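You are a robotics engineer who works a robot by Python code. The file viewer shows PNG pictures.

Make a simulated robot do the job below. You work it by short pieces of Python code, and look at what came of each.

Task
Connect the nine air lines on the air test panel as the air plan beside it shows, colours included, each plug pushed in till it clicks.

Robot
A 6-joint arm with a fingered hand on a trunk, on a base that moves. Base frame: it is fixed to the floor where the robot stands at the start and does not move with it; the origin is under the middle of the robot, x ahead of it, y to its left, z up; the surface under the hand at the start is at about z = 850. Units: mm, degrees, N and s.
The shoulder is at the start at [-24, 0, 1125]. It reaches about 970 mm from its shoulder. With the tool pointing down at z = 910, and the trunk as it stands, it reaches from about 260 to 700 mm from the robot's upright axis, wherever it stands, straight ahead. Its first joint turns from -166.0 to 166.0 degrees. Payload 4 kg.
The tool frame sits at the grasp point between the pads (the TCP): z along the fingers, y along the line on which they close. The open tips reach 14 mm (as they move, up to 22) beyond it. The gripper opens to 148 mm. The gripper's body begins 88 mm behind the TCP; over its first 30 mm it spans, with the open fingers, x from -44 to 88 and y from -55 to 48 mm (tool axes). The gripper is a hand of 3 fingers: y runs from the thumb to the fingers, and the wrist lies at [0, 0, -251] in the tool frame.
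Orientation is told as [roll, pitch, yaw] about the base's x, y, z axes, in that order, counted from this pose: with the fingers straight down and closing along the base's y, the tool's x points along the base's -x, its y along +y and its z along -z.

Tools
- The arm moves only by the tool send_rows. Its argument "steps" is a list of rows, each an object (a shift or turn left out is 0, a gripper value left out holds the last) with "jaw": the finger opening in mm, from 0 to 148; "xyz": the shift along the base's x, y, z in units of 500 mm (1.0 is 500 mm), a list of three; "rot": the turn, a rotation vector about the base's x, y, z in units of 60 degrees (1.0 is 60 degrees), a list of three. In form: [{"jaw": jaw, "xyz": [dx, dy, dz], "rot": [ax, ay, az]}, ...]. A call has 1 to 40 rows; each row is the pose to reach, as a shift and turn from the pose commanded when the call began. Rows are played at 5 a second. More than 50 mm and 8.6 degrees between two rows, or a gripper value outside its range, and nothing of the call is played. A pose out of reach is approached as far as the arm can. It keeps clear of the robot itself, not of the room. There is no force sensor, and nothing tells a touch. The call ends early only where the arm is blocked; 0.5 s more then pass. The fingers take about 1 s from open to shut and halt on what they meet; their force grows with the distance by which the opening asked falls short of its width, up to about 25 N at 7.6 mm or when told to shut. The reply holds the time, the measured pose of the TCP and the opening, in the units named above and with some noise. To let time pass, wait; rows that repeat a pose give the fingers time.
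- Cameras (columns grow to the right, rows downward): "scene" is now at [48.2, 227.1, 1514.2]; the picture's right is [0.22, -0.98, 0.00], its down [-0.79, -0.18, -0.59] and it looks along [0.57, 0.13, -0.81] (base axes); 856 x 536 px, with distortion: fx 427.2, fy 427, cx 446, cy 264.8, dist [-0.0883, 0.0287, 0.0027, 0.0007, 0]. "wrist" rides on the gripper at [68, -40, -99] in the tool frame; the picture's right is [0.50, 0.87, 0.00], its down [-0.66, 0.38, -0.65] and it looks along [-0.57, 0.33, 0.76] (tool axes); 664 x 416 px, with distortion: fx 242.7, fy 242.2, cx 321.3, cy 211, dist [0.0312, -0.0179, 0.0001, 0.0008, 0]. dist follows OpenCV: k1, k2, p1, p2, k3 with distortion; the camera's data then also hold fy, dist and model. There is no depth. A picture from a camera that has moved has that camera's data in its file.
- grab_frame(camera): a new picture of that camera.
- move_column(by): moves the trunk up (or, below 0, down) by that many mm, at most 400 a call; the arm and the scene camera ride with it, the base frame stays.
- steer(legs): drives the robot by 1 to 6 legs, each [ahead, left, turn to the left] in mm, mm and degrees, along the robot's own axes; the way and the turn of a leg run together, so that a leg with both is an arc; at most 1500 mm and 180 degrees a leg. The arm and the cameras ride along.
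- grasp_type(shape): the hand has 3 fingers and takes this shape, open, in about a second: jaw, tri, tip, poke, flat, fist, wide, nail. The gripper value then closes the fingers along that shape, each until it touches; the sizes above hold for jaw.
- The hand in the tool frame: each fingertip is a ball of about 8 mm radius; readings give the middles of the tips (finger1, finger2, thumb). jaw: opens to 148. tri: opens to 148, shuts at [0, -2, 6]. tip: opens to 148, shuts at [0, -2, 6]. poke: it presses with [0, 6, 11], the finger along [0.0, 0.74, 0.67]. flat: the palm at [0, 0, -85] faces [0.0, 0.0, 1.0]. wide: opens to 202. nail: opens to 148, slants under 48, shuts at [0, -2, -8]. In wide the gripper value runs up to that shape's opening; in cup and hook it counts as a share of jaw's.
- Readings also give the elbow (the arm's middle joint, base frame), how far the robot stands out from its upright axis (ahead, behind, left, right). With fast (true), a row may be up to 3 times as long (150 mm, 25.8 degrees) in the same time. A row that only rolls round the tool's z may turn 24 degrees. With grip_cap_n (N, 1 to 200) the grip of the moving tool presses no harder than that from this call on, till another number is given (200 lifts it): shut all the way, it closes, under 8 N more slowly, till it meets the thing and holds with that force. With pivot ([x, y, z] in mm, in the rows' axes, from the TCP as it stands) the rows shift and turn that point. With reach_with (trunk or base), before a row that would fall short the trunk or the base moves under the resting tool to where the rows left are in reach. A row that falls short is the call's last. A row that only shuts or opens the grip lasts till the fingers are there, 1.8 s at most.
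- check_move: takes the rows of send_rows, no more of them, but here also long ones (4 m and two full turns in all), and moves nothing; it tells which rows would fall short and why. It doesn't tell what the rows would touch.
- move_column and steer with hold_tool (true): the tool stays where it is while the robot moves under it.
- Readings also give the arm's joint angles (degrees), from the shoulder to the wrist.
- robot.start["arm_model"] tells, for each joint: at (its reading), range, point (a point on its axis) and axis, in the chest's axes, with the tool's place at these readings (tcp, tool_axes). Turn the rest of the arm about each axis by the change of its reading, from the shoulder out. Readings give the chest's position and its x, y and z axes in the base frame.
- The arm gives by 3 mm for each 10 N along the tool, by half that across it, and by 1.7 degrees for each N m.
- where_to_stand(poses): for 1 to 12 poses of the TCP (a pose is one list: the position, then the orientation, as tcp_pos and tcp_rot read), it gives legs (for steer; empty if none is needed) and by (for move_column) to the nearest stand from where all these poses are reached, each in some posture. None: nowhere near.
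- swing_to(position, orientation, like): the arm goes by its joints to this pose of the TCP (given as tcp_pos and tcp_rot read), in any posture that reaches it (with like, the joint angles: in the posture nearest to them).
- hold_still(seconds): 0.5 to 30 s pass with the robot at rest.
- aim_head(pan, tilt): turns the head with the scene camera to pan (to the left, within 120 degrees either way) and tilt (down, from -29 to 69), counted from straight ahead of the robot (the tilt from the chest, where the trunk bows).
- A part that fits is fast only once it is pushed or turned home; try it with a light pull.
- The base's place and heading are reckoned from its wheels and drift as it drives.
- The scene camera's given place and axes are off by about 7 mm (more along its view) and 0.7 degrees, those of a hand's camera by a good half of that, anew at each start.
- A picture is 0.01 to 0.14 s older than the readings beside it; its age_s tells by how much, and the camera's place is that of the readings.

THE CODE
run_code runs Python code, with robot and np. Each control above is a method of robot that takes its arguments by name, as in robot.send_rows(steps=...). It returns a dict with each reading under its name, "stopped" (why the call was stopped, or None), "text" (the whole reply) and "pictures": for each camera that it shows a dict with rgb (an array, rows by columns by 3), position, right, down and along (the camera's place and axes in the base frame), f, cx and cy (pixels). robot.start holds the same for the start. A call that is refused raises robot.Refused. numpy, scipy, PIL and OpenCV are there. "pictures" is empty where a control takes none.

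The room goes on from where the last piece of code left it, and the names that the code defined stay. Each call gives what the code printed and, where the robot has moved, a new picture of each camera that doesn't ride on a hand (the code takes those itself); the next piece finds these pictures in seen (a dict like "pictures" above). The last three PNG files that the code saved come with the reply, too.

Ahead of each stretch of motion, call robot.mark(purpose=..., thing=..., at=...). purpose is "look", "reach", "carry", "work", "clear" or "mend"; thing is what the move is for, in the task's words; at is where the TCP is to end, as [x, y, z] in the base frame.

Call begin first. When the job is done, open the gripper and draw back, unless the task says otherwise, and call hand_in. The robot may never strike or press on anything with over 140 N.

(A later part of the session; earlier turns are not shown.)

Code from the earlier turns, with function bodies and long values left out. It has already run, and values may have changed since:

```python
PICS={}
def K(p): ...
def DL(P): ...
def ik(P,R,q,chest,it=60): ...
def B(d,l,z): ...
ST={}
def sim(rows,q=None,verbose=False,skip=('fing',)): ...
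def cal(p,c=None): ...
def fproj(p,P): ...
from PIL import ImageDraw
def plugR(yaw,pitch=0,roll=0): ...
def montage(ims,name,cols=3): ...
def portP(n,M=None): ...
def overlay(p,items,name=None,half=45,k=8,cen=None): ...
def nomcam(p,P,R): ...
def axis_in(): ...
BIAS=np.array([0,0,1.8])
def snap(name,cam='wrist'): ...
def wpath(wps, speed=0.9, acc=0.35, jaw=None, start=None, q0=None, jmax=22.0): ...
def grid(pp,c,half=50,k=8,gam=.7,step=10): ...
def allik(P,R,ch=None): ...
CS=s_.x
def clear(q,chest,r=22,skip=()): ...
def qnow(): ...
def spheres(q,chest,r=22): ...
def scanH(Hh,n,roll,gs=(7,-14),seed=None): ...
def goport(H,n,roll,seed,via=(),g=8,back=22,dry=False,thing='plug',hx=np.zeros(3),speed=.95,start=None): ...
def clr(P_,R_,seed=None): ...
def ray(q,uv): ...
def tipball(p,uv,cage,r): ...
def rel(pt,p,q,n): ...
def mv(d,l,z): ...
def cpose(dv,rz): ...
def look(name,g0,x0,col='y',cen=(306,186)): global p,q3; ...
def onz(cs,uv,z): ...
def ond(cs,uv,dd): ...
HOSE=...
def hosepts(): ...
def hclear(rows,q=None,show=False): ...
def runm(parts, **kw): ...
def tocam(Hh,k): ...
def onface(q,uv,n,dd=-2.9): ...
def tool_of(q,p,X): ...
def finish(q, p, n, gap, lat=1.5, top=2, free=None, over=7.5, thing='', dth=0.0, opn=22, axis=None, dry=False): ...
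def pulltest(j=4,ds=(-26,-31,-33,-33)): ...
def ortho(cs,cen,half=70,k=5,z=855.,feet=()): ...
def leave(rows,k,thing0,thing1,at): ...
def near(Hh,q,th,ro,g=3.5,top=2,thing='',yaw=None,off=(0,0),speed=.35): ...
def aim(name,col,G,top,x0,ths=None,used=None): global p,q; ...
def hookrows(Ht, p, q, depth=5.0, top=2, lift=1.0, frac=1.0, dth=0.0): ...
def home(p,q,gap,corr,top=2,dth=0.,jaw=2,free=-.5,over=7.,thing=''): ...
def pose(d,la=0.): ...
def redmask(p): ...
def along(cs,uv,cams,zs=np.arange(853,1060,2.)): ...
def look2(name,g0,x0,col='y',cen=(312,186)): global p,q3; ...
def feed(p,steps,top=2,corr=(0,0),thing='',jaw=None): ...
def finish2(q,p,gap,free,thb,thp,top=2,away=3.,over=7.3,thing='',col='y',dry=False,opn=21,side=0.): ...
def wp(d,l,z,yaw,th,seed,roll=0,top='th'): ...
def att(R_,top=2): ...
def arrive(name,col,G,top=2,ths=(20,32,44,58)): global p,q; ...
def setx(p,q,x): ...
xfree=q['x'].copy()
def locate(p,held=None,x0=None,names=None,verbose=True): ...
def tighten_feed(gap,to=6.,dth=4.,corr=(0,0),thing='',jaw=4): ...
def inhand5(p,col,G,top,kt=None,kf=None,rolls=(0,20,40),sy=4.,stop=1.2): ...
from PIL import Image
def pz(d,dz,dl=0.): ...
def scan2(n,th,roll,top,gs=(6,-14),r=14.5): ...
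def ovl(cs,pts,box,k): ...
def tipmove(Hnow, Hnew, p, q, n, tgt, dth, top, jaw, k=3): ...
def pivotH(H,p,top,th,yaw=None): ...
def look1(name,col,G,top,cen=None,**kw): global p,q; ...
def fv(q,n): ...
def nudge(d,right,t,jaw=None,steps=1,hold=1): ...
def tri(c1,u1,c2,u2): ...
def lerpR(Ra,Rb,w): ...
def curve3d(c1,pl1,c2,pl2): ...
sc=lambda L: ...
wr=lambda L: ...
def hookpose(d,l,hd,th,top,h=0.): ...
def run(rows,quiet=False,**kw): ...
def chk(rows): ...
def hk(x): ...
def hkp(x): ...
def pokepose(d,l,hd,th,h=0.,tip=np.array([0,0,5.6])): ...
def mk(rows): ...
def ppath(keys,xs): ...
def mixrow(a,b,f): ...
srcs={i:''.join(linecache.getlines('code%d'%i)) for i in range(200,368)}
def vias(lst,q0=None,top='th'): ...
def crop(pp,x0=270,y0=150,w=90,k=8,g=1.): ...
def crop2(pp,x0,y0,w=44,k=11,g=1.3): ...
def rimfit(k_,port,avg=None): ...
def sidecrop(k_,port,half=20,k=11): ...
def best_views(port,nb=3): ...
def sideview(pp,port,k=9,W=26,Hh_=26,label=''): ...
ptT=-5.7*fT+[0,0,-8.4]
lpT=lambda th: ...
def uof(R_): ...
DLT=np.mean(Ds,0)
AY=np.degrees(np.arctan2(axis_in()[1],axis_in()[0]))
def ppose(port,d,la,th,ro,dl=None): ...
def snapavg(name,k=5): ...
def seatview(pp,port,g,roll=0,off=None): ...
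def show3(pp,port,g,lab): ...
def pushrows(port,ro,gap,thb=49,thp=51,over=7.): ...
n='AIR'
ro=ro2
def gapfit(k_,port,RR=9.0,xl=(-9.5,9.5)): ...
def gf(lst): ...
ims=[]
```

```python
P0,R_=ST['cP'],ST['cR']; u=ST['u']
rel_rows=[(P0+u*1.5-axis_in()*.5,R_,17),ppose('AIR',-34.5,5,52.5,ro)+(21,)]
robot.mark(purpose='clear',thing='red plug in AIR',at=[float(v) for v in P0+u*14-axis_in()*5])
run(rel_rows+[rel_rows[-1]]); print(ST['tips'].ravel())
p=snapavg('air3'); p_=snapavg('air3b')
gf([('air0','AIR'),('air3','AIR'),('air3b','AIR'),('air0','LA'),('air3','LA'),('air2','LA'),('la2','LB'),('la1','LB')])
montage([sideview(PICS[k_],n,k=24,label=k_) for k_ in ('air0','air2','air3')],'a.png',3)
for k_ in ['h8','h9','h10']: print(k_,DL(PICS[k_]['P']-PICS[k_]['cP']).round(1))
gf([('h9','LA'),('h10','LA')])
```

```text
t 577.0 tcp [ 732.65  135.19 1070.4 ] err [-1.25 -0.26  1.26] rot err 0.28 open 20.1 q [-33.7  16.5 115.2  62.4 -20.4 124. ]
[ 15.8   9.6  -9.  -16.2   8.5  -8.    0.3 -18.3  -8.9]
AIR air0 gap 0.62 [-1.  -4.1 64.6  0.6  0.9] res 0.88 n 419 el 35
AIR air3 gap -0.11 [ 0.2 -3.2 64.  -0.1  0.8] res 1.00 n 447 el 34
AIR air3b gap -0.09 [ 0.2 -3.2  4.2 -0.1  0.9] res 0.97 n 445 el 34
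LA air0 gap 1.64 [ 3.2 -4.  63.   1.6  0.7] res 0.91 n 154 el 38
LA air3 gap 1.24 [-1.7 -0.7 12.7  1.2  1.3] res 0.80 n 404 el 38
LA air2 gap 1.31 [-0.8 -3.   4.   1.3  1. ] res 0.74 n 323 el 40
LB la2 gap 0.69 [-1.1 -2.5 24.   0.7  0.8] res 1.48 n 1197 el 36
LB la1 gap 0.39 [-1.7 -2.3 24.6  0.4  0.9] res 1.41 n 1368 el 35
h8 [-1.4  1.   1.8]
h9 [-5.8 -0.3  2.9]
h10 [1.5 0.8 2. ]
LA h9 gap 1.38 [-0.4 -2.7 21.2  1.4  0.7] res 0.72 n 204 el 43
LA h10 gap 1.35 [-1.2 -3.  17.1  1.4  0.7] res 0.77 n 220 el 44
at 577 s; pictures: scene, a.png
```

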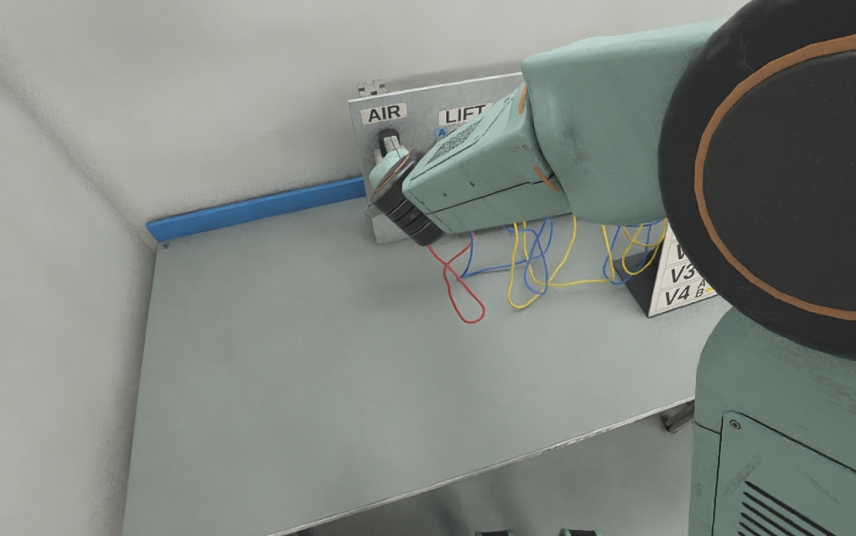

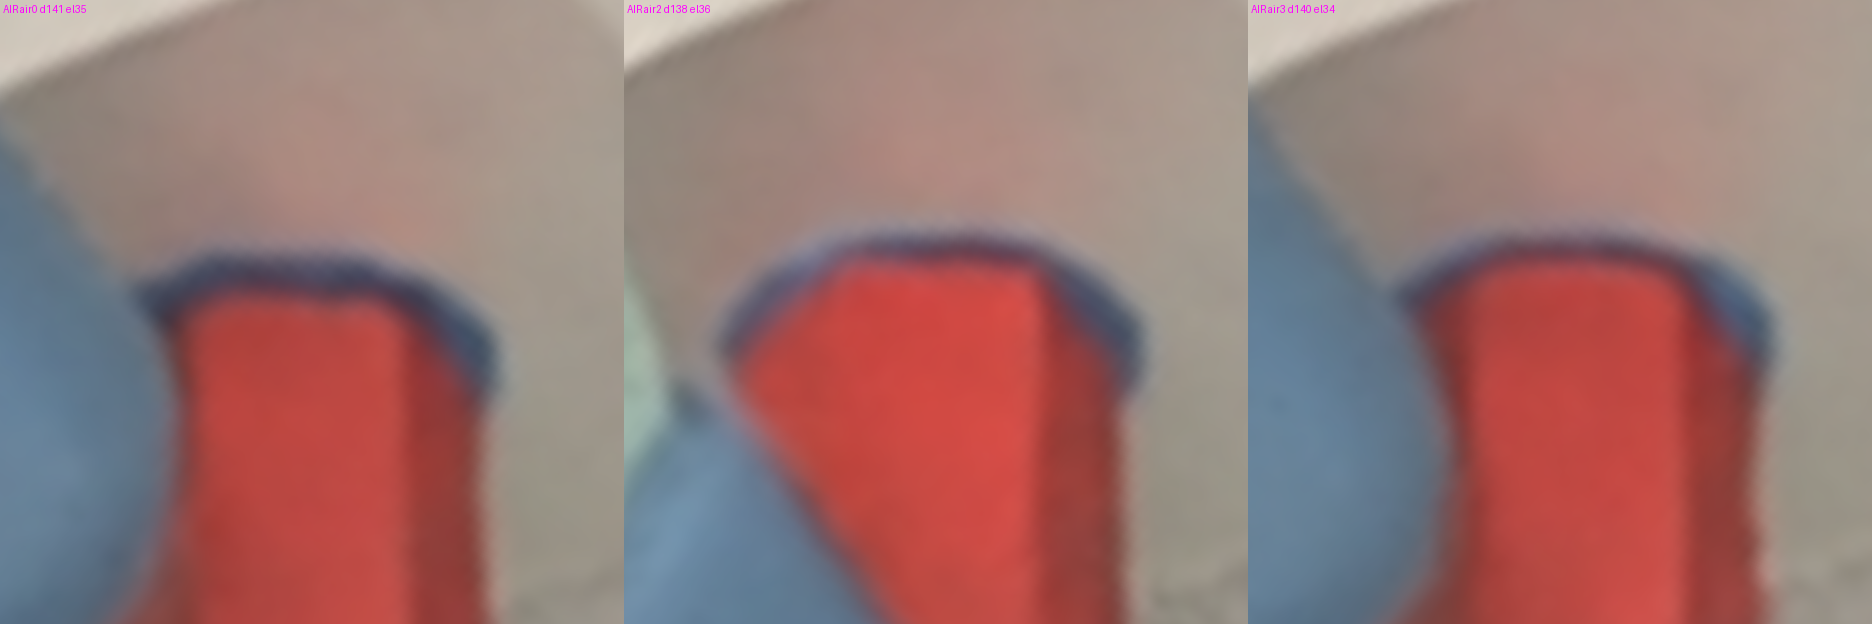

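```python
Image.fromarray(PICS['air3']['rgb']).resize((1328,832),Image.BICUBIC).save('w.png')
montage([sideview(PICS[k_],port,k=18,label=k_) for k_,port in [('air3','LA'),('air2','LA'),('la2','LB'),('la0','LB'),('y1a7','TA'),('y2b5','GA'),('b1b9','TB'),('y4a3','SA')]],'a.png',4)
```

```text
at 577 s; pictures: w.png, a.png
```

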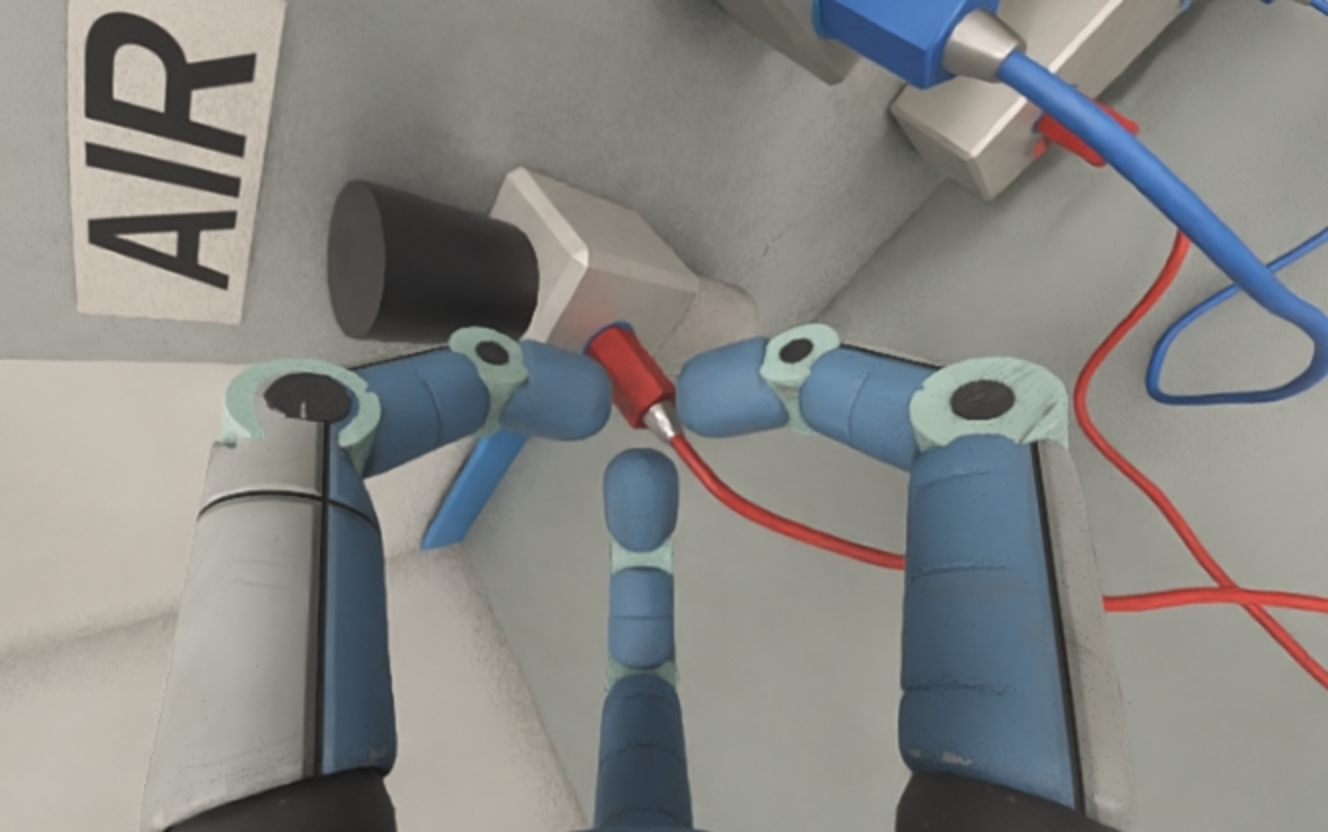

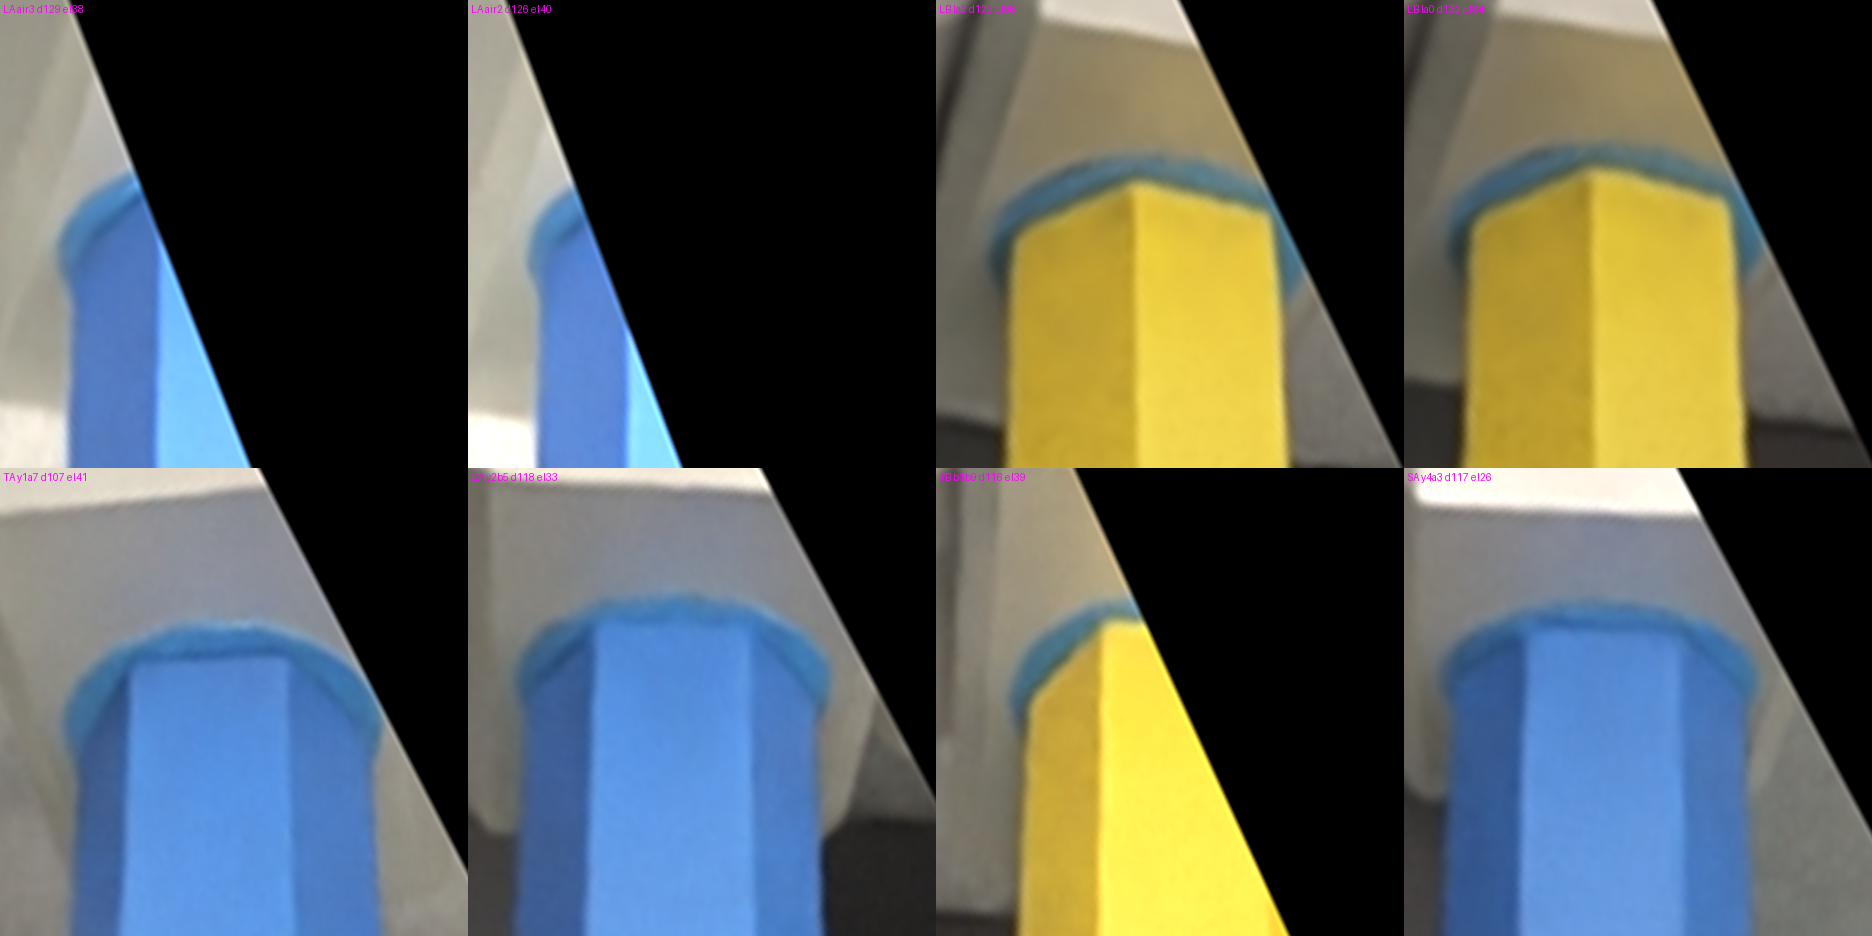

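```python
for k_ in ['y3b9','b2a6','y4a7','b3a18','y1b7','y2a11','b1a7','k9','w208','b3b10','y3a9']:
    pp=PICS[k_]; print(k_,DL(pp['P']-pp['cP']).round(1)[0],end=' | ')
print()
def gm(lst,port):
    o=[]
    for k_ in lst:
        try: g,v,c,mm,el=gapfit(k_,port); o.append(round(g,2))
        except Exception as e: pass
    print(port,o,'median %.2f'%np.median(o))
TBp=['y2b3','y2b4','y2b5','y2b6','y2b7','y2b8']; TAp=['b1b3','b1b4','b1b5','b1b6','b1b7','b1b8','b1b9']; LBp=['y1a3','y1a4','y1a5','y1a6','y1a7','y1a8','y1a10']
gm(TBp,'3A'); gm(TBp,'3B'); gm(TAp,'2A'); gm(LBp,'1A'); gm(['b1a3','b1a4','b1a5','b1a6','b1a7','b1a8'],'P')
```

```text
y3b9 -8.9 | b2a6 -8.5 | y4a7 -7.3 | b3a18 -7.5 | y1b7 -8.6 | y2a11 -7.7 | b1a7 -7.2 | k9 -5.7 | w208 -8.4 | b3b10 -8.0 | y3a9 -8.5 | 
3A [np.float64(1.57), np.float64(1.63), np.float64(-1.49), np.float64(1.63), np.float64(1.76), np.float64(1.11)] median 1.60
3B [np.float64(-1.14), np.float64(-0.69), np.float64(0.71), np.float64(0.8), np.float64(0.82), np.float64(1.52)] median 0.76
2A [np.float64(0.94), np.float64(1.09), np.float64(1.26), np.float64(0.87), np.float64(1.03), np.float64(0.98), np.float64(0.9)] median 0.98
1A [np.float64(0.7), np.float64(-0.18), np.float64(0.93), np.float64(-0.91), np.float64(0.99), np.float64(0.01), np.float64(-0.56)] median 0.01
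P [np.float64(1.07), np.float64(0.9), np.float64(0.89), np.float64(0.93), np.float64(0.53), np.float64(0.34)] median 0.90
at 577 s; pictures: none, as the robot has not moved
```

```python
for k_ in ['b2b8','m-7','b1a7','y2a11','y1b7']:
    pp=PICS[k_]; print(k_,pp['q'].round(0),att(pp['cR'],2),'|',att(pp['cR'],0),DL(pp['cP']).round(1))
def big(pp,name,k=2.5,box=None):
    im=Image.fromarray(pp['rgb']); box=box or (0,0,im.size[0],im.size[1]); im=im.crop(box).resize((int((box[2]-box[0])*k),int((box[3]-box[1])*k)),Image.BICUBIC); d_=ImageDraw.Draw(im)
    for x_ in range(box[0]//20*20+20,box[2],20): d_.text(((x_-box[0])*k-8,2),str(x_),fill=(255,0,255)); d_.line([((x_-box[0])*k,12),((x_-box[0])*k,18)],fill=(255,0,255))
    for y_ in range(box[1]//20*20+20,box[3],20): d_.text((2,(y_-box[1])*k-5),str(y_),fill=(255,0,255))
    return im,d_
def hosedraw(pp,cam,k,box):
    im,d_=big(pp,'',k,box)
    for m,v in HOSE.items():
        W=np.array([B(*x_) for x_ in v]); ok=((W-cam['position'])@cam['along'])/np.linalg.norm(W-cam['position'],axis=1)>.45; uv=(fproj(cam,W[ok])-box[:2])*k if ok.any() else []
        if len(uv)>1: d_.line([tuple(u_) for u_ in uv],fill=(0,255,0))
    return im
s=snap('sF','scene'); hosedraw(s,cal(s,CS),5,(380,110,700,340)).save('a.png')
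pp=PICS['end']; hosedraw(pp,nomcam(pp,pp['P'],pp['R']),3,(0,0,520,220)).save('b.png')
pp=PICS['la0']; hosedraw(pp,nomcam(pp,pp['P'],pp['R']),2.2,(0,0,664,416)).save('c.png')
```

```text
b2b8 [  3.  44. 112.  12. -55. 116.] lean 71 head -1 roll -55 | lean 71 head -59 roll 55 [ 745.7 -243.2  927.9]
m-7 [ -4.  42. 120. 148.  64. -67.] lean 73 head 61 roll -65 | lean 73 head -1 roll 45 [740.6   7.  927.1]
b1a7 [-12.  33. 118.  12. -32. 154.] lean 53 head -1 roll -14 | lean 53 head -122 roll 52 [743.1 -47.9 926.5]
y2a11 [ -3.  33. 116. -18. -29.  65.] lean 52 head 134 roll -41 | lean 52 head -1 roll -3 [743.3 -92.  927.3]
y1b7 [  7.  35. 111. -28. -28.  63.] lean 53 head 138 roll -36 | lean 53 head -1 roll -10 [ 742.8 -192.1  926.7]
at 577 s; pictures: a.png, b.png, c.png
```

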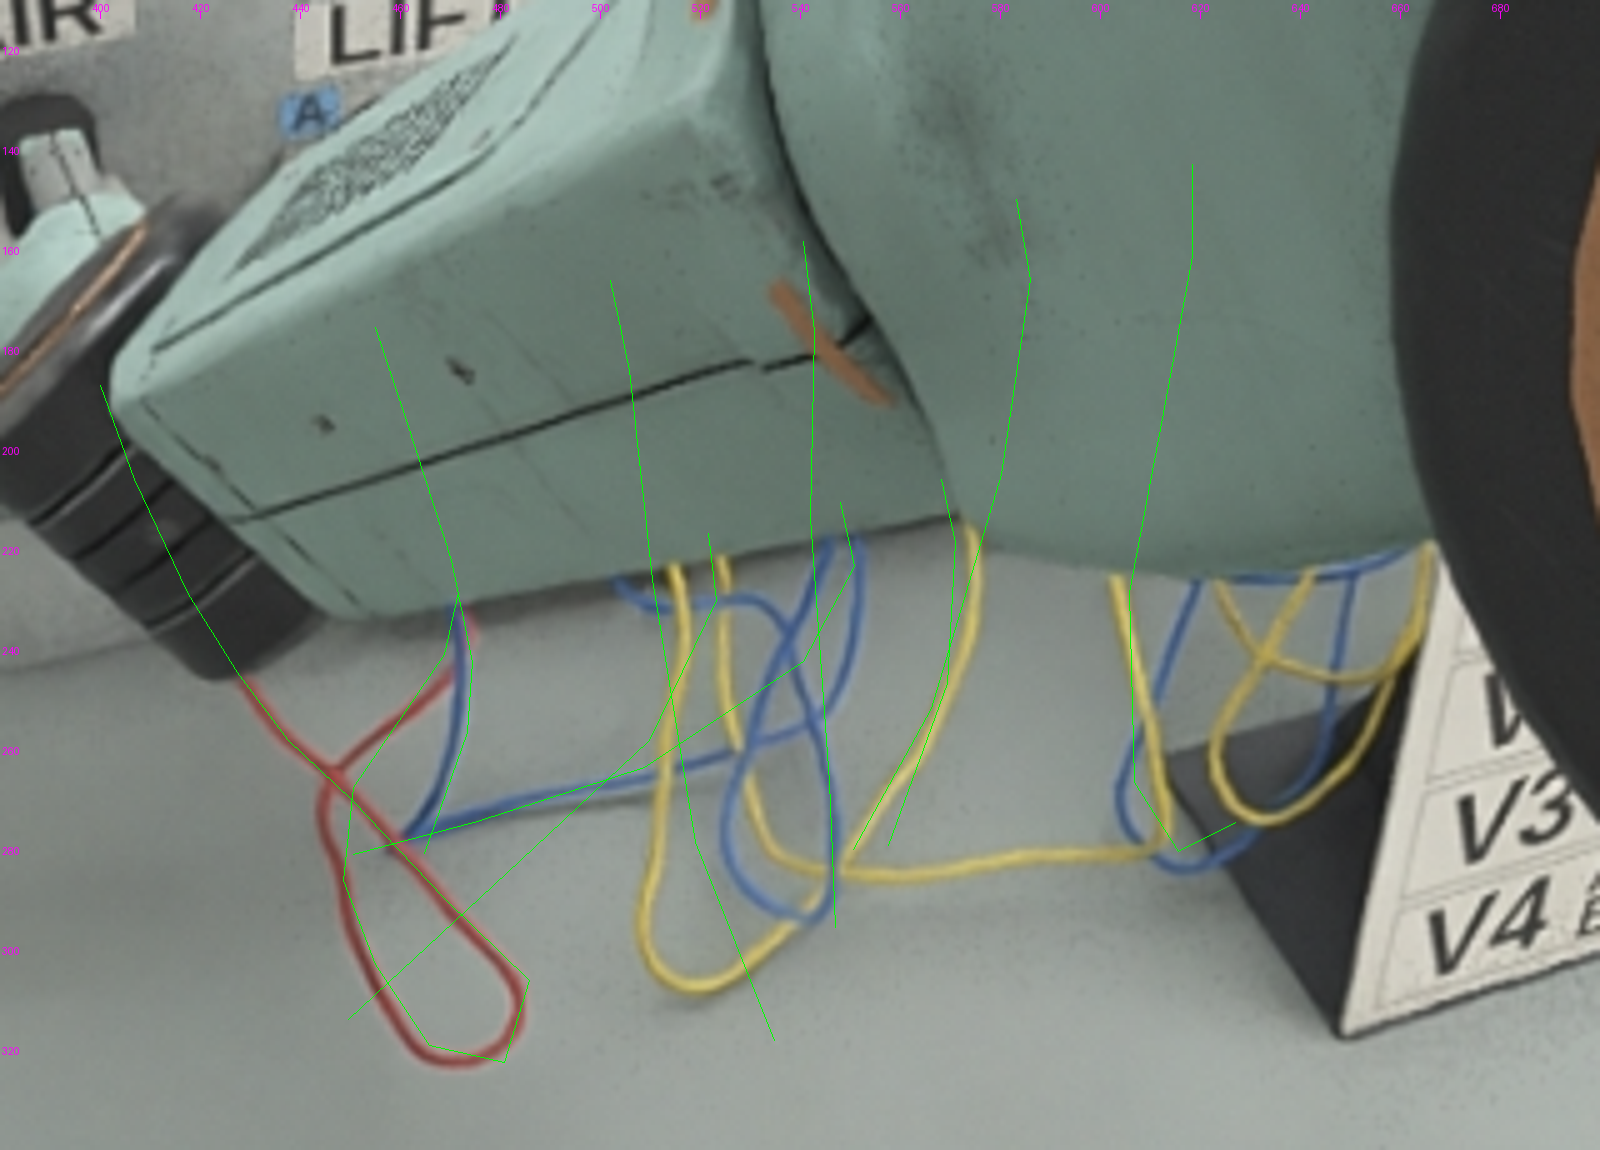

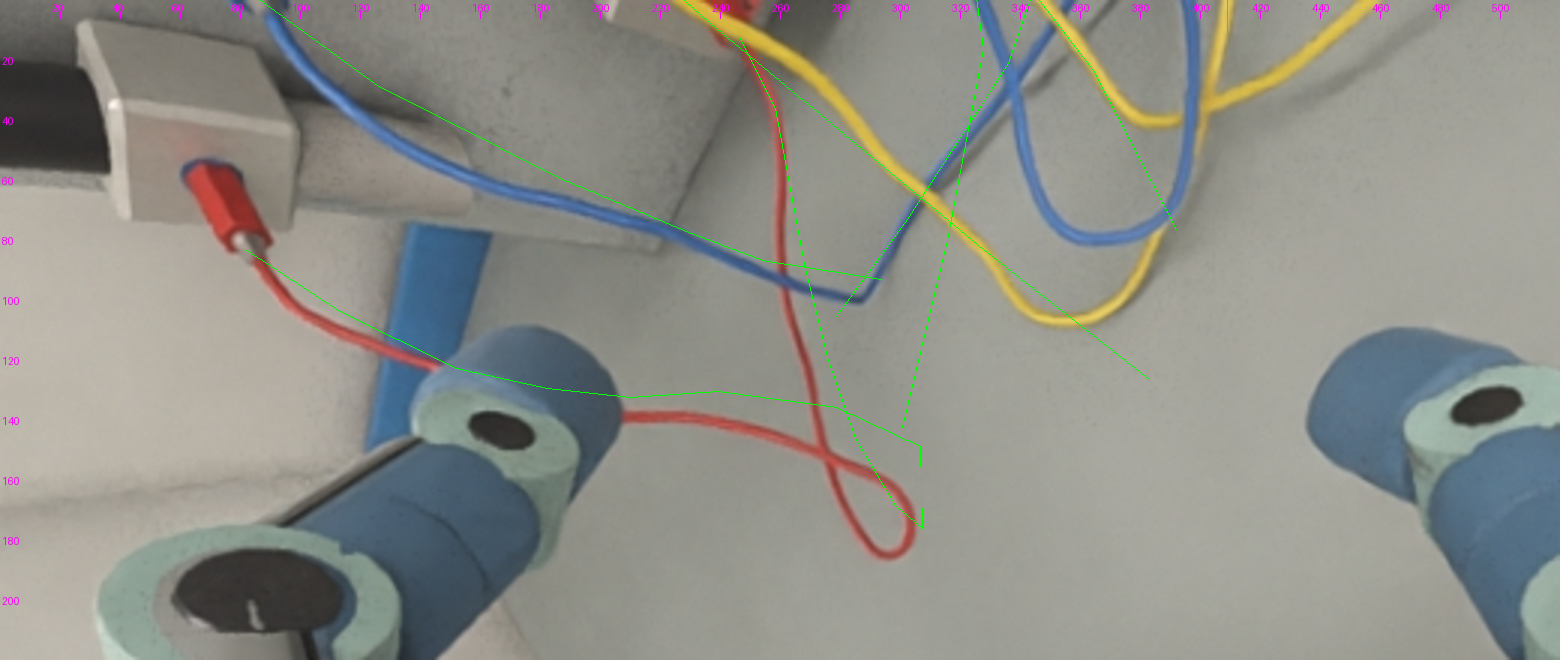

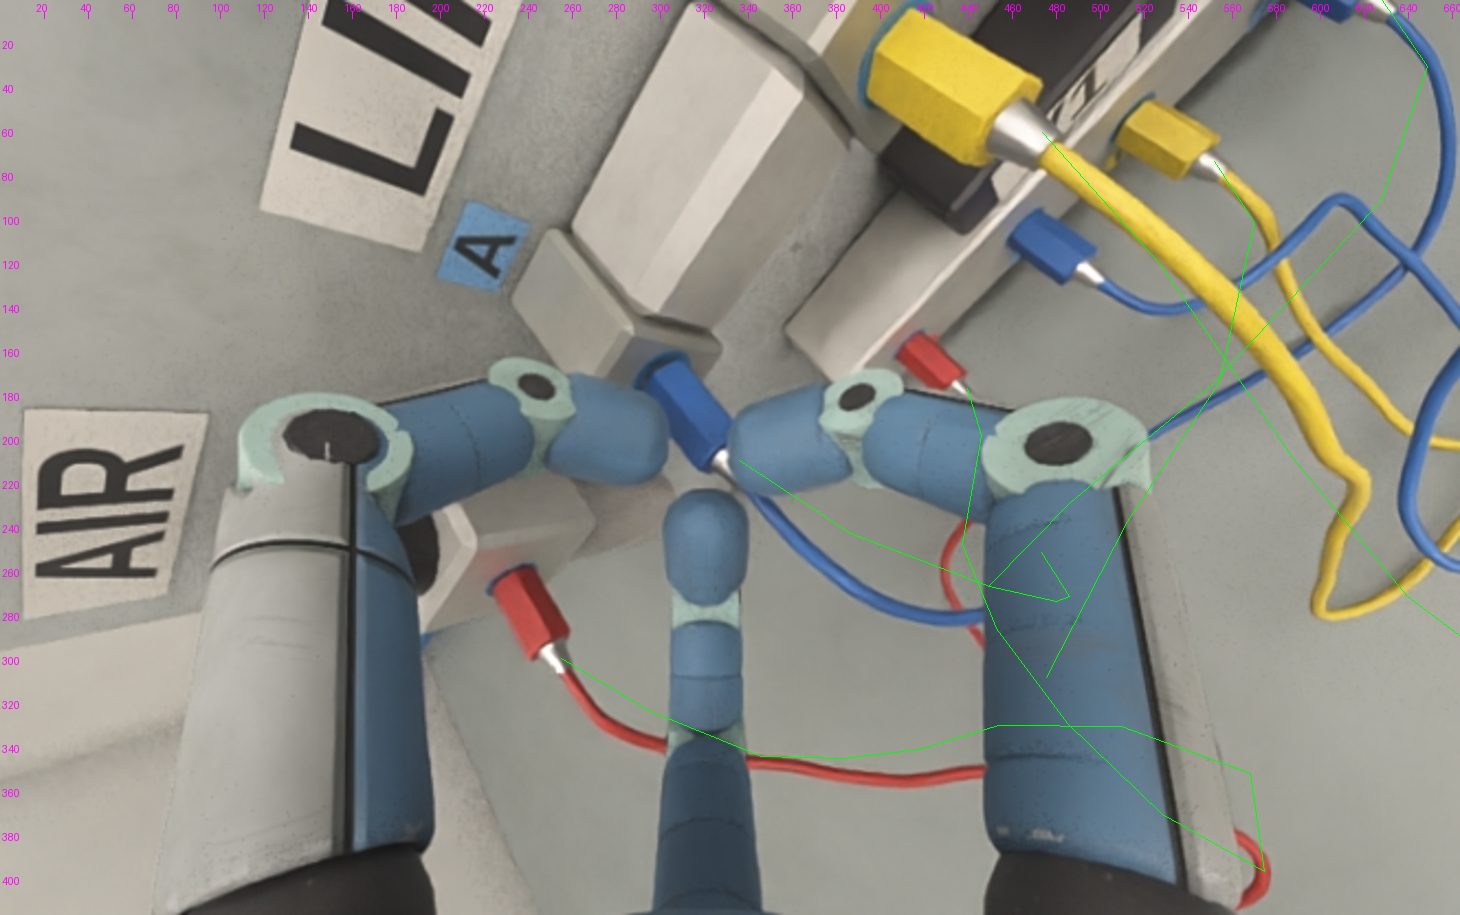

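```python
cs=cal(s,CS)
# hanging hoses, from the scene picture and earlier wrist pictures
pb=PICS['b1b3']; cb=nomcam(pb,pb['P'],pb['R'])
for uv,z in [((603,225),960),((607,245),920),((612,275),865)]: print('TB',DL(onz(cs,uv,z)).round())
for uv,z in [((619,226),935),((611,250),900),((604,268),875),((616,283),860)]: print('GA',DL(onz(cs,uv,z)).round())
for uv,z in [((516,225),990),((513,260),950),((509,293),910),((520,307),885)]: print('LB',DL(onz(cs,uv,z)).round())
Dl_=[]
for k_,port,th,top_ in [('b1a7','1A',52,2)]:
    pp=PICS[k_]; D_=pp['cP']+pp['cR']@ptT-portP(port)-axis_in()*(-21.8)-uof(pp['cR'])*lpT(th); print(port,DL(D_)); Dl_.append(D_)
for k_ in ('b2b7','b2b8','b2b9'):
    pp=PICS[k_]; print(k_,DL(pp['cP']+pp['cR']@ptT-portP('3A')).round(1),DL(uof(pp['cR'])).round(2))
print(xfree)
for port,ros in (('P',(0,6,12)),('3A',(18,24,30,38,46))):
    for ro_ in ros:
        P_,R_=ppose(port,-28.8,lpT(52),52,ro_)
        print(port,ro_,[(q_.round(0).tolist(),[c for c in clear(q_,ST['ch'],r=14.5,skip=('fing0',)) if c[0]<45]) for q_ in allik(P_,R_) if abs(q_[3])<100])
```

```text
TB [ 635. -209.  960.]
TB [ 617. -221.  920.]
TB [ 583. -231.  865.]
GA [ 642. -256.  935.]
GA [ 616. -236.  900.]
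GA [ 597. -218.  875.]
GA [ 567. -232.  860.]
LB [657. -44. 990.]
LB [616. -27. 950.]
LB [579. -10. 910.]
LB [560. -26. 885.]
1A [-0.01  0.46 -2.67]
b2b7 [-27.2   5.4  -1.7] [0.01 0.82 0.57]
b2b8 [-17.1   5.5  -0.7] [0.01 0.82 0.57]
b2b9 [-25.1   5.6  -0.7] [0.01 0.82 0.57]
[-0.4  -1.76  1.96 -0.    0.03  0.02]
P 0 []
P 6 [([-17.0, 33.0, 119.0, 10.0, -32.0, 165.0], [(2, 'manif', 'fing2t'), (6, 'plugs', 'fing1a')])]
P 12 [([-19.0, 33.0, 119.0, 20.0, -33.0, 153.0], [(2, 'manif', 'fing2t'), (6, 'plugs', 'fing1a')])]
3A 18 []
3A 24 [([9.0, 38.0, 109.0, -14.0, -31.0, 159.0], [(1, 'manif', 'fing2t'), (3, 'plugs', 'fing2a'), (11, 'sign', 'cable')])]
3A 30 [([8.0, 38.0, 110.0, -5.0, -34.0, 147.0], [(0, 'manif', 'fing2t'), (4, 'plugs', 'fing1a'), (24, 'sign', 'cable'), (44, 'table', 'fing4b')])]
3A 38 [([6.0, 39.0, 111.0, 5.0, -39.0, 134.0], [(0, 'manif', 'fing2t'), (2, 'plugs', 'fing1a'), (38, 'table', 'fing4b'), (41, 'sign', 'cable')])]
3A 46 [([4.0, 41.0, 112.0, 12.0, -45.0, 123.0], [(0, 'manif', 'fing2t'), (1, 'plugs', 'fing1a'), (32, 'table', 'fing4b')])]
at 577 s; pictures: none, as the robot has not moved
```

```python
HOSE['TB']=[[721,-185,1068],[692,-190,1045],[658,-200,1000],[635,-209,960],[617,-221,920],[583,-231,865],[597,-110,858]]
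HOSE['GA']=[[721,-255,1068],[698,-258,1045],[668,-260,990],[642,-250,935],[616,-234,900],[597,-218,875],[567,-232,860]]
HOSE['LB']=[[721,-36,1068],[692,-40,1045],[657,-42,990],[616,-27,950],[579,-10,910],[560,-26,885],[590,-95,860]]
HOSE['TA']=[[721,-105,1068],[690,-103,1045],[660,-95,995],[630,-70,950],[585,-50,915],[565,-72,900],[600,-100,890],[680,-100,895],[722,-49,928]]
HOSE.pop('1B',None)
DP=B(.3,.5,-2.9); roP=12
PP0,RP0=ppose('P',-50,22,52,roP,DP); qP0=ik(PP0,RP0,[-19,31,121,22,-31,150],ST['ch'])[0]; print(DL(PP0),qP0)
P0,R_=ST['cP'],ST['cR']; u=uof(R_)
r1=(P0+u*11-axis_in()*6,R_,21)
via=vias([(670,122,1100,0,52,8),(600,62,1082,0,52,16),(595,14,1035,0,52,18),(655,8,996,0,52,14)])+[(PP0,qP0)]
rows=wpath(via,speed=.9,jaw=10,start=r1); rows[-1]=(PP0,RP0,14)
rows[0]=rows[0][:2]+(21,)
pre=[ppose('P',-39,13,52,roP,DP)+(21,),ppose('P',-34,5,52,roP,DP)+(21,)]
rows=[r1]+rows+pre
sim(rows,verbose=True,skip=('fing0',))
q_=ST['q']
for i,r_ in enumerate(rows):
    q_=ik(r_[0],r_[1],q_,ST['ch'])[0]; S_,nm_=spheres(q_,ST['ch'],(r_[2]+16)/2); HP,hn=hosepts(); D_=np.linalg.norm(S_[:,None,:3]-HP[None],axis=2)-S_[:,3:4]-2
    print(i,{m:(round(D_[:,np.array(hn)==m].min()),str(nm_[D_[:,np.array(hn)==m].min(1).argmin()])) for m in HOSE if D_[:,np.array(hn)==m].min()<12})
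chk(rows)
```

```text
[715.88  14.75 946.55] [-19.94  28.57 123.35  21.45 -33.61 152.41]
(670, 122, 1100, 0) [-36.   6. 125.  71. -24. 113.] 0.0
(600, 62, 1082, 0) [-33.  -1. 140.  58. -30. 120.] 0.0
(595, 14, 1035, 0) [-25.   5. 144.  35. -34. 138.] 0.0
(655, 8, 996, 0) [-20.  16. 135.  23. -34. 149.] 0.0
0 [ 727.91  136.09 1080.13] [-34.07  15.   115.74  64.84 -20.26 121.7 ] 0.0 2 (10, 'reg', 'fing2t')
1 [ 713.95  134.92 1087.59] [-34.87  12.74 117.84  67.42 -21.18 118.57] 0.0 3 (23, 'reg', 'fing2t')
2 [ 685.09  127.49 1098.27] [-36.05   8.35 122.44  70.49 -23.17 113.97] 0.0 5 (50, 'plugs', 'fing1b')
3 [ 648.28  110.55 1098.25] [-36.62   3.81 129.04  69.57 -25.82 113.84] 0.0 7 (77, 'plugs', 'fing1t')
4 [ 616.7    85.72 1091.3 ] [-35.56   0.37 135.6   64.46 -28.1  116.43] 0.0 7 (107, 'plugs', 'fing1t')
5 [ 598.68   53.39 1077.15] [-32.36  -0.29 140.74  55.22 -30.94 121.81] 0.0 9 (113, 'plugs', 'fing1t')
6 [ 595.48   22.76 1050.59] [-27.05   3.01 143.64  41.38 -33.85 132.3 ] 0.0 14 (111, 'plugs', 'fing2t')
7 [ 610.62   10.44 1019.89] [-22.42   8.76 142.07  29.07 -34.13 142.99] 0.0 12 (96, 'plugs', 'fing2t')
8 [ 646.86    8.12 1001.19] [-20.45  14.9  136.24  23.96 -33.56 148.08] 0.0 6 (66, 'plugs', 'fing2t')
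9 [679.82   9.09 977.16] [-19.85  21.27 130.35  22.2  -33.53 150.92] 0.0 6 (39, 'plugs', 'fing4t')
10 [704.12  12.35 956.96] [-19.83  26.15 125.71  21.53 -33.57 152.23] 0.0 5 (33, 'plugs', 'fing1b')
11 [715.88  14.75 946.55] [-19.94  28.57 123.35  21.45 -33.61 152.41] 0.0 2 (21, 'plugs', 'fing1a')
12 [726.86  12.76 937.75] [-19.54  30.63 121.13  20.93 -33.39 152.62] 0.0 2 (13, 'plugs', 'fing1a')
13 [731.84  11.05 929.93] [-19.24  32.09 120.03  20.26 -33.68 153.09] 0.0 1 (7, 'manif', 'fing1t')
rows 14 end q [-19.24  32.09 120.03  20.26 -33.68 153.09] max dq 14 max err 0.0 clear (7, 'manif', 'fing1t', 13)
0 {'AIR': (9, 'fing0a')}
1 {}
2 {}
3 {}
4 {}
5 {}
6 {}
7 {}
8 {}
9 {'LA': (1, 'fing3b'), 'LB': (5, 'fing3a')}
10 {'LA': (-3, 'fing5t'), 'LB': (-2, 'fing4a')}
11 {'LA': (-7, 'fing6t'), 'LB': (1, 'fing5a')}
12 {'LA': (-1, 'fing6t'), 'AIR': (8, 'fing0b'), 'LB': (2, 'cam')}
13 {'LA': (-1, 'hand-92'), 'AIR': (4, 'fing0b'), 'LB': (-6, 'cam')}
every row is in reach
fingertips at the last pose, as now bent (base frame): [[687.0, 202.0, 934.0], [679.0, 232.0, 927.0], [698.0, 226.0, 951.0]]
at 577 s; pictures: scene
```

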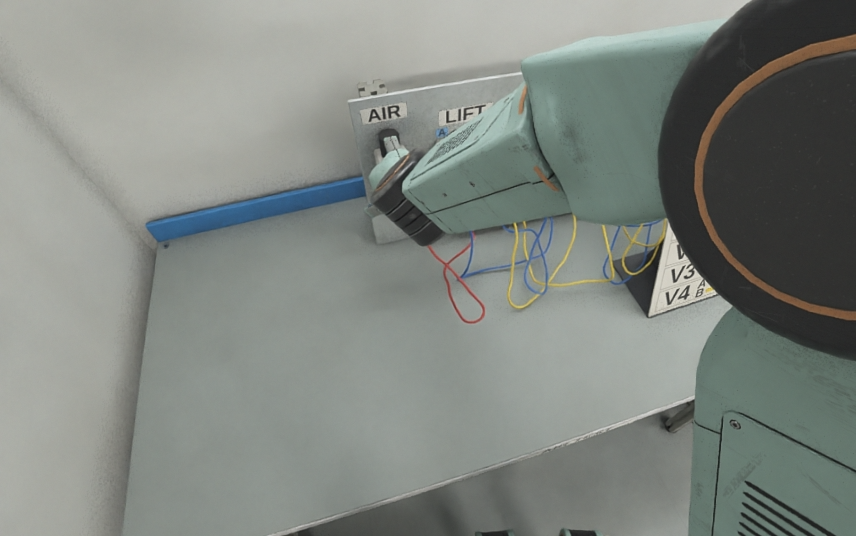

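```python
rowsP=rows
robot.mark(purpose='clear',thing='red plug in AIR',at=[float(v) for v in rows[1][0]]); run(rows[:2],quiet=True)
robot.mark(purpose='reach',thing='red plug in P',at=[float(v) for v in rows[-1][0]]); run(rows[2:12])
p=snap('pp0'); Image.fromarray(p['rgb']).resize((1328,832),Image.BICUBIC).save('w.png'); print(ST['tips'].ravel())
```

```text
t 580.4 tcp [714.2   14.69 949.4 ] err [-1.67 -0.06  2.85] rot err 0.23 open 13.6 q [-19.9  28.  123.6  21.8 -33.2 152.2]
[ 12.6   8.4  -8.1 -13.2   6.5  -7.6   0.2 -15.   -8.1]
at 581 s; pictures: scene, w.png
```

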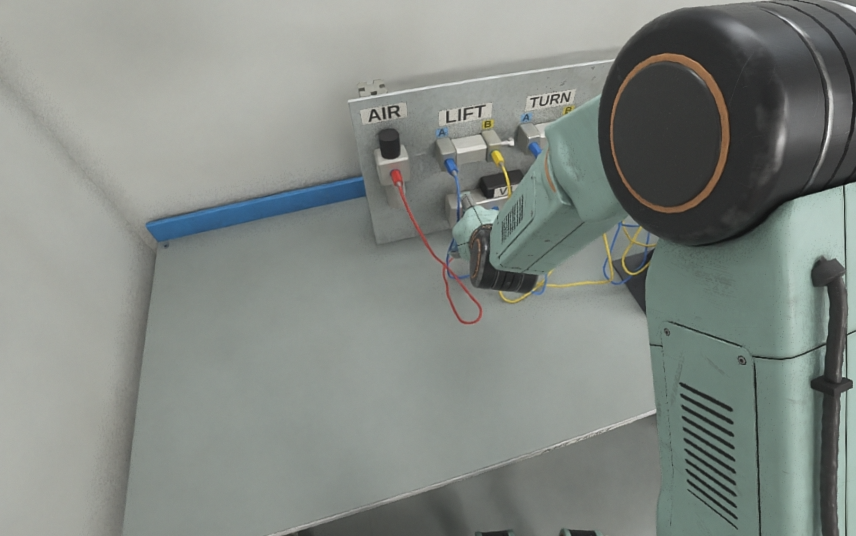

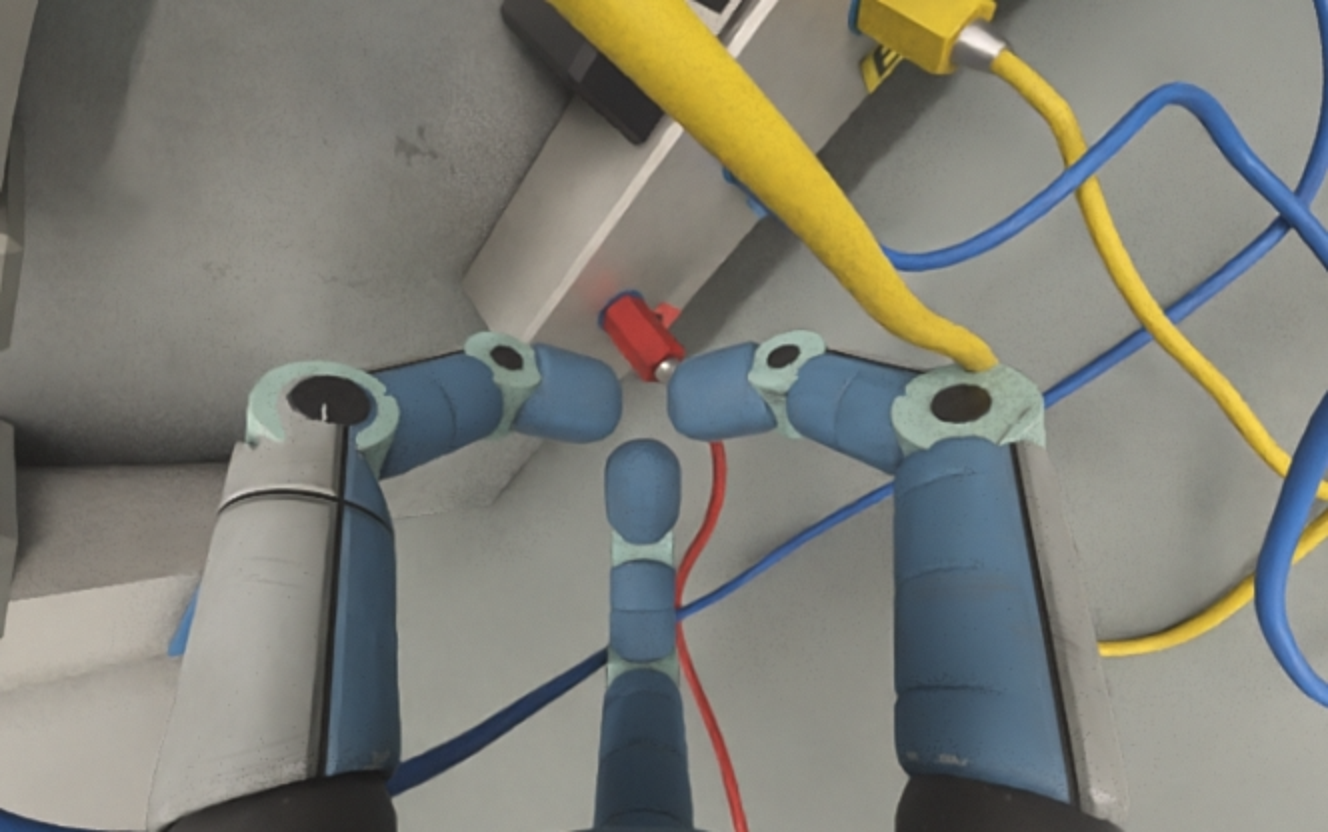

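```python
run(rowsP[12:]+[rowsP[-1]]); print(ST['tips'].ravel())
n='P'; p=snapavg('pp1')
def seatview(pp,port,g,roll=0,off=None):
    qq=nomcam(pp,pp['cP']+BIAS+(B(-1.4,-.7,1.9) if off is None else off),pp['cR']); R=plugR(AY,0,roll); c=portP(port)-axis_in()*(g+12.5)
    return overlay(qq,[(c,R,np.zeros((0,5)),np.zeros((0,2))),(portP(port),None)],None,half=50,k=7)
offP=-DP-BIAS+B(.15,-.15,-.15)
montage([im_.resize((600,600)) for im_ in (seatview(p,n,.3,off=offP),seatview(PICS['air3'],'AIR',0,off=-DLT-BIAS+B(.15,-.15,-.15)),sideview(p,n,k=12,label='pp1'))],'a.png',3)
gf([('pp1','P'),('pp0','P')])
```

```text
t 581.5 tcp [729.62  11.09 931.4 ] err [-2.22  0.04  1.47] rot err 0.23 open 20.3 q [-19.3  31.6 120.2  20.5 -33.4 153. ]
[ 16.1   8.9  -7.2 -15.8   9.1  -8.2  -0.1 -19.   -8.6]
P pp1 gap 0.26 [-0.4 -4.1  0.1  0.3  1. ] res 0.81 n 428 el 35
P pp0 gap 0.54 [-0.9 -2.8  4.8  0.5  1. ] res 0.84 n 401 el 36
at 582 s; pictures: scene, a.png
```

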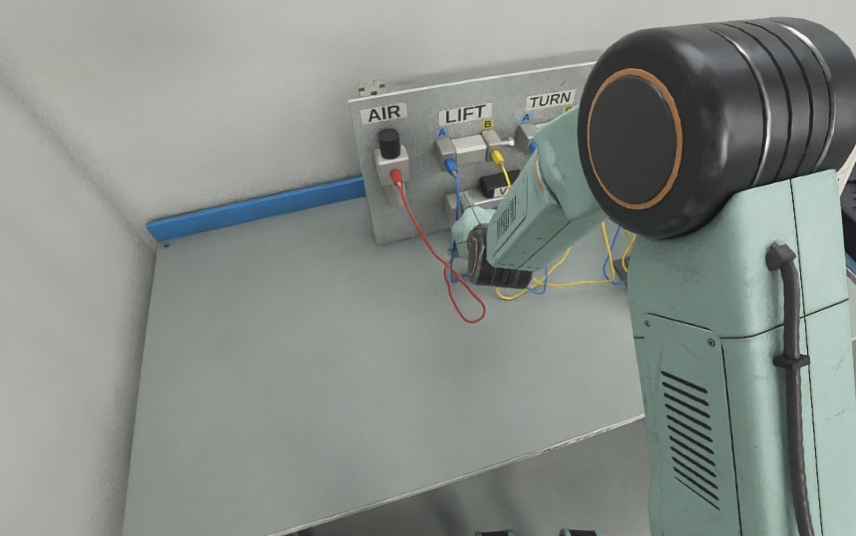

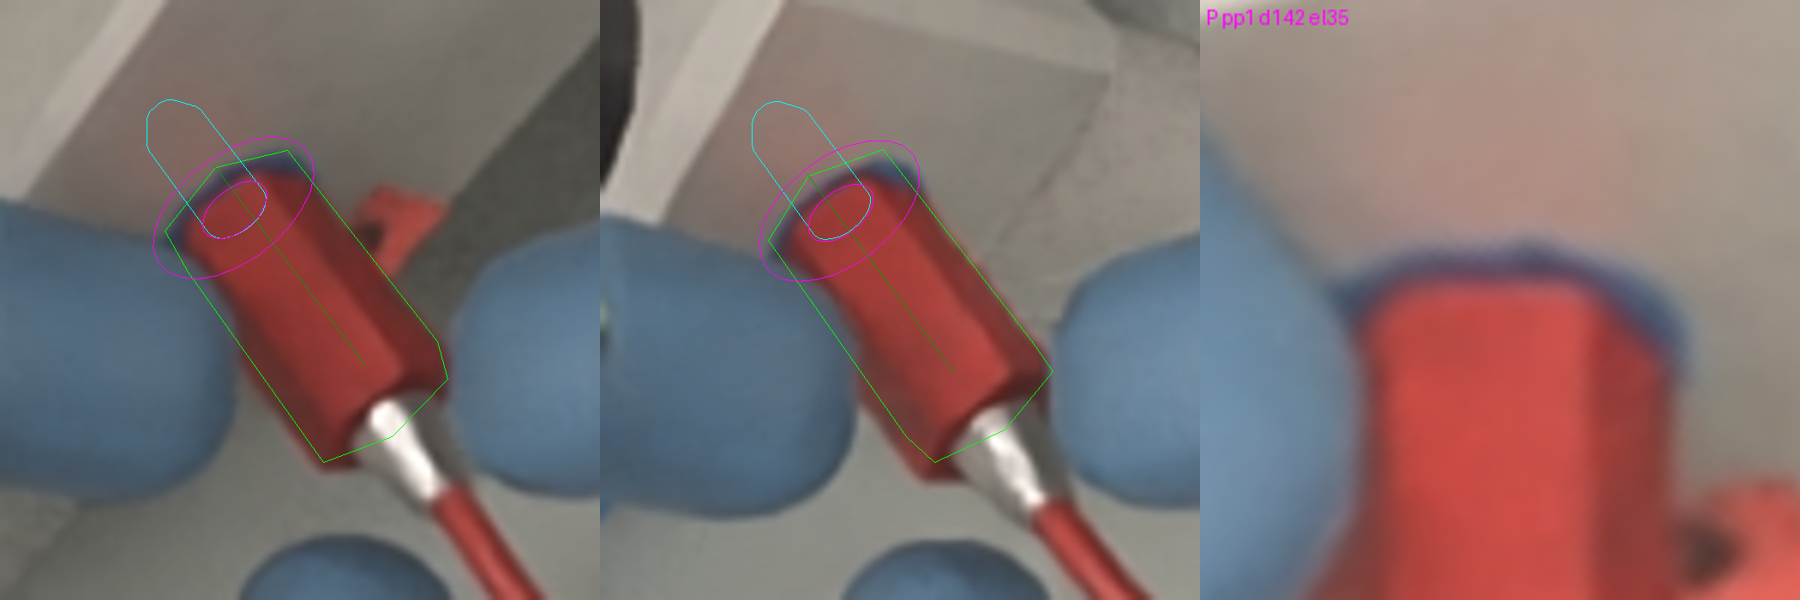

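```python
def pushrows(port,ro,gap,thb=49,thp=51,over=7.,dl=None):
    db=-25-gap-4.8
    a=[ppose(port,db-.5,.5,thb,ro,dl)+(20,),ppose(port,db,.5,thb,ro,dl)+(8,)]
    D=np.linspace(db+1.5,-28.8+over,4)
    b=[ppose(port,d,lpT(t),t,ro,dl)+(8,) for d,t in zip(D,np.interp(D,[db,-28],[thb,thp]))]; b.append(b[-1])
    ST['fin']=dict(pose=lambda d:ppose(port,d,lpT(thp),thp,ro,dl),thing=None); ST['u']=uof(b[-1][1]); return a+b
rows=pushrows('P',roP,1.5,thb=52,thp=53,over=6.3,dl=DP); ST['fin']['thing']='red plug into P'; sim(rows); chk(rows)
robot.mark(purpose='work',thing='red plug in P, pressed home',at=[float(v) for v in rows[-1][0]])
run(rows,grip_cap_n=200); print(ST['tips'].ravel())
p=snapavg('pp2'); gf([('pp2','P')])
montage([sideview(PICS['pp1'],n,k=24,label='before'),sideview(p,n,k=24,label='pushed'),grid(p,(312,186),half=52,k=6)],'a.png',3)
```

```text
rows 7 end q [-18.94  33.72 118.13  19.14 -34.28 153.84] max dq 1 max err 0.0 clear (27, 'plugs', 'cam', 5)
every row is in reach
fingertips at the last pose, as now bent (base frame): [[700.0, 205.0, 930.0], [691.0, 235.0, 923.0], [710.0, 229.0, 948.0]]
t 583.9 tcp [734.17  11.29 930.1 ] err [-9.17  1.13  3.79] rot err 0.22 open 9.2 q [-19.   32.9 119.4  18.8 -34.4 154.1]
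[ 12.4   6.9  -8.1 -11.9   9.3  -9.    0.8 -10.2  -8.3]
P pp2 gap -0.07 [-0.9 -3.6  0.8 -0.1  1. ] res 0.86 n 414 el 34
at 584 s; pictures: scene, a.png
```

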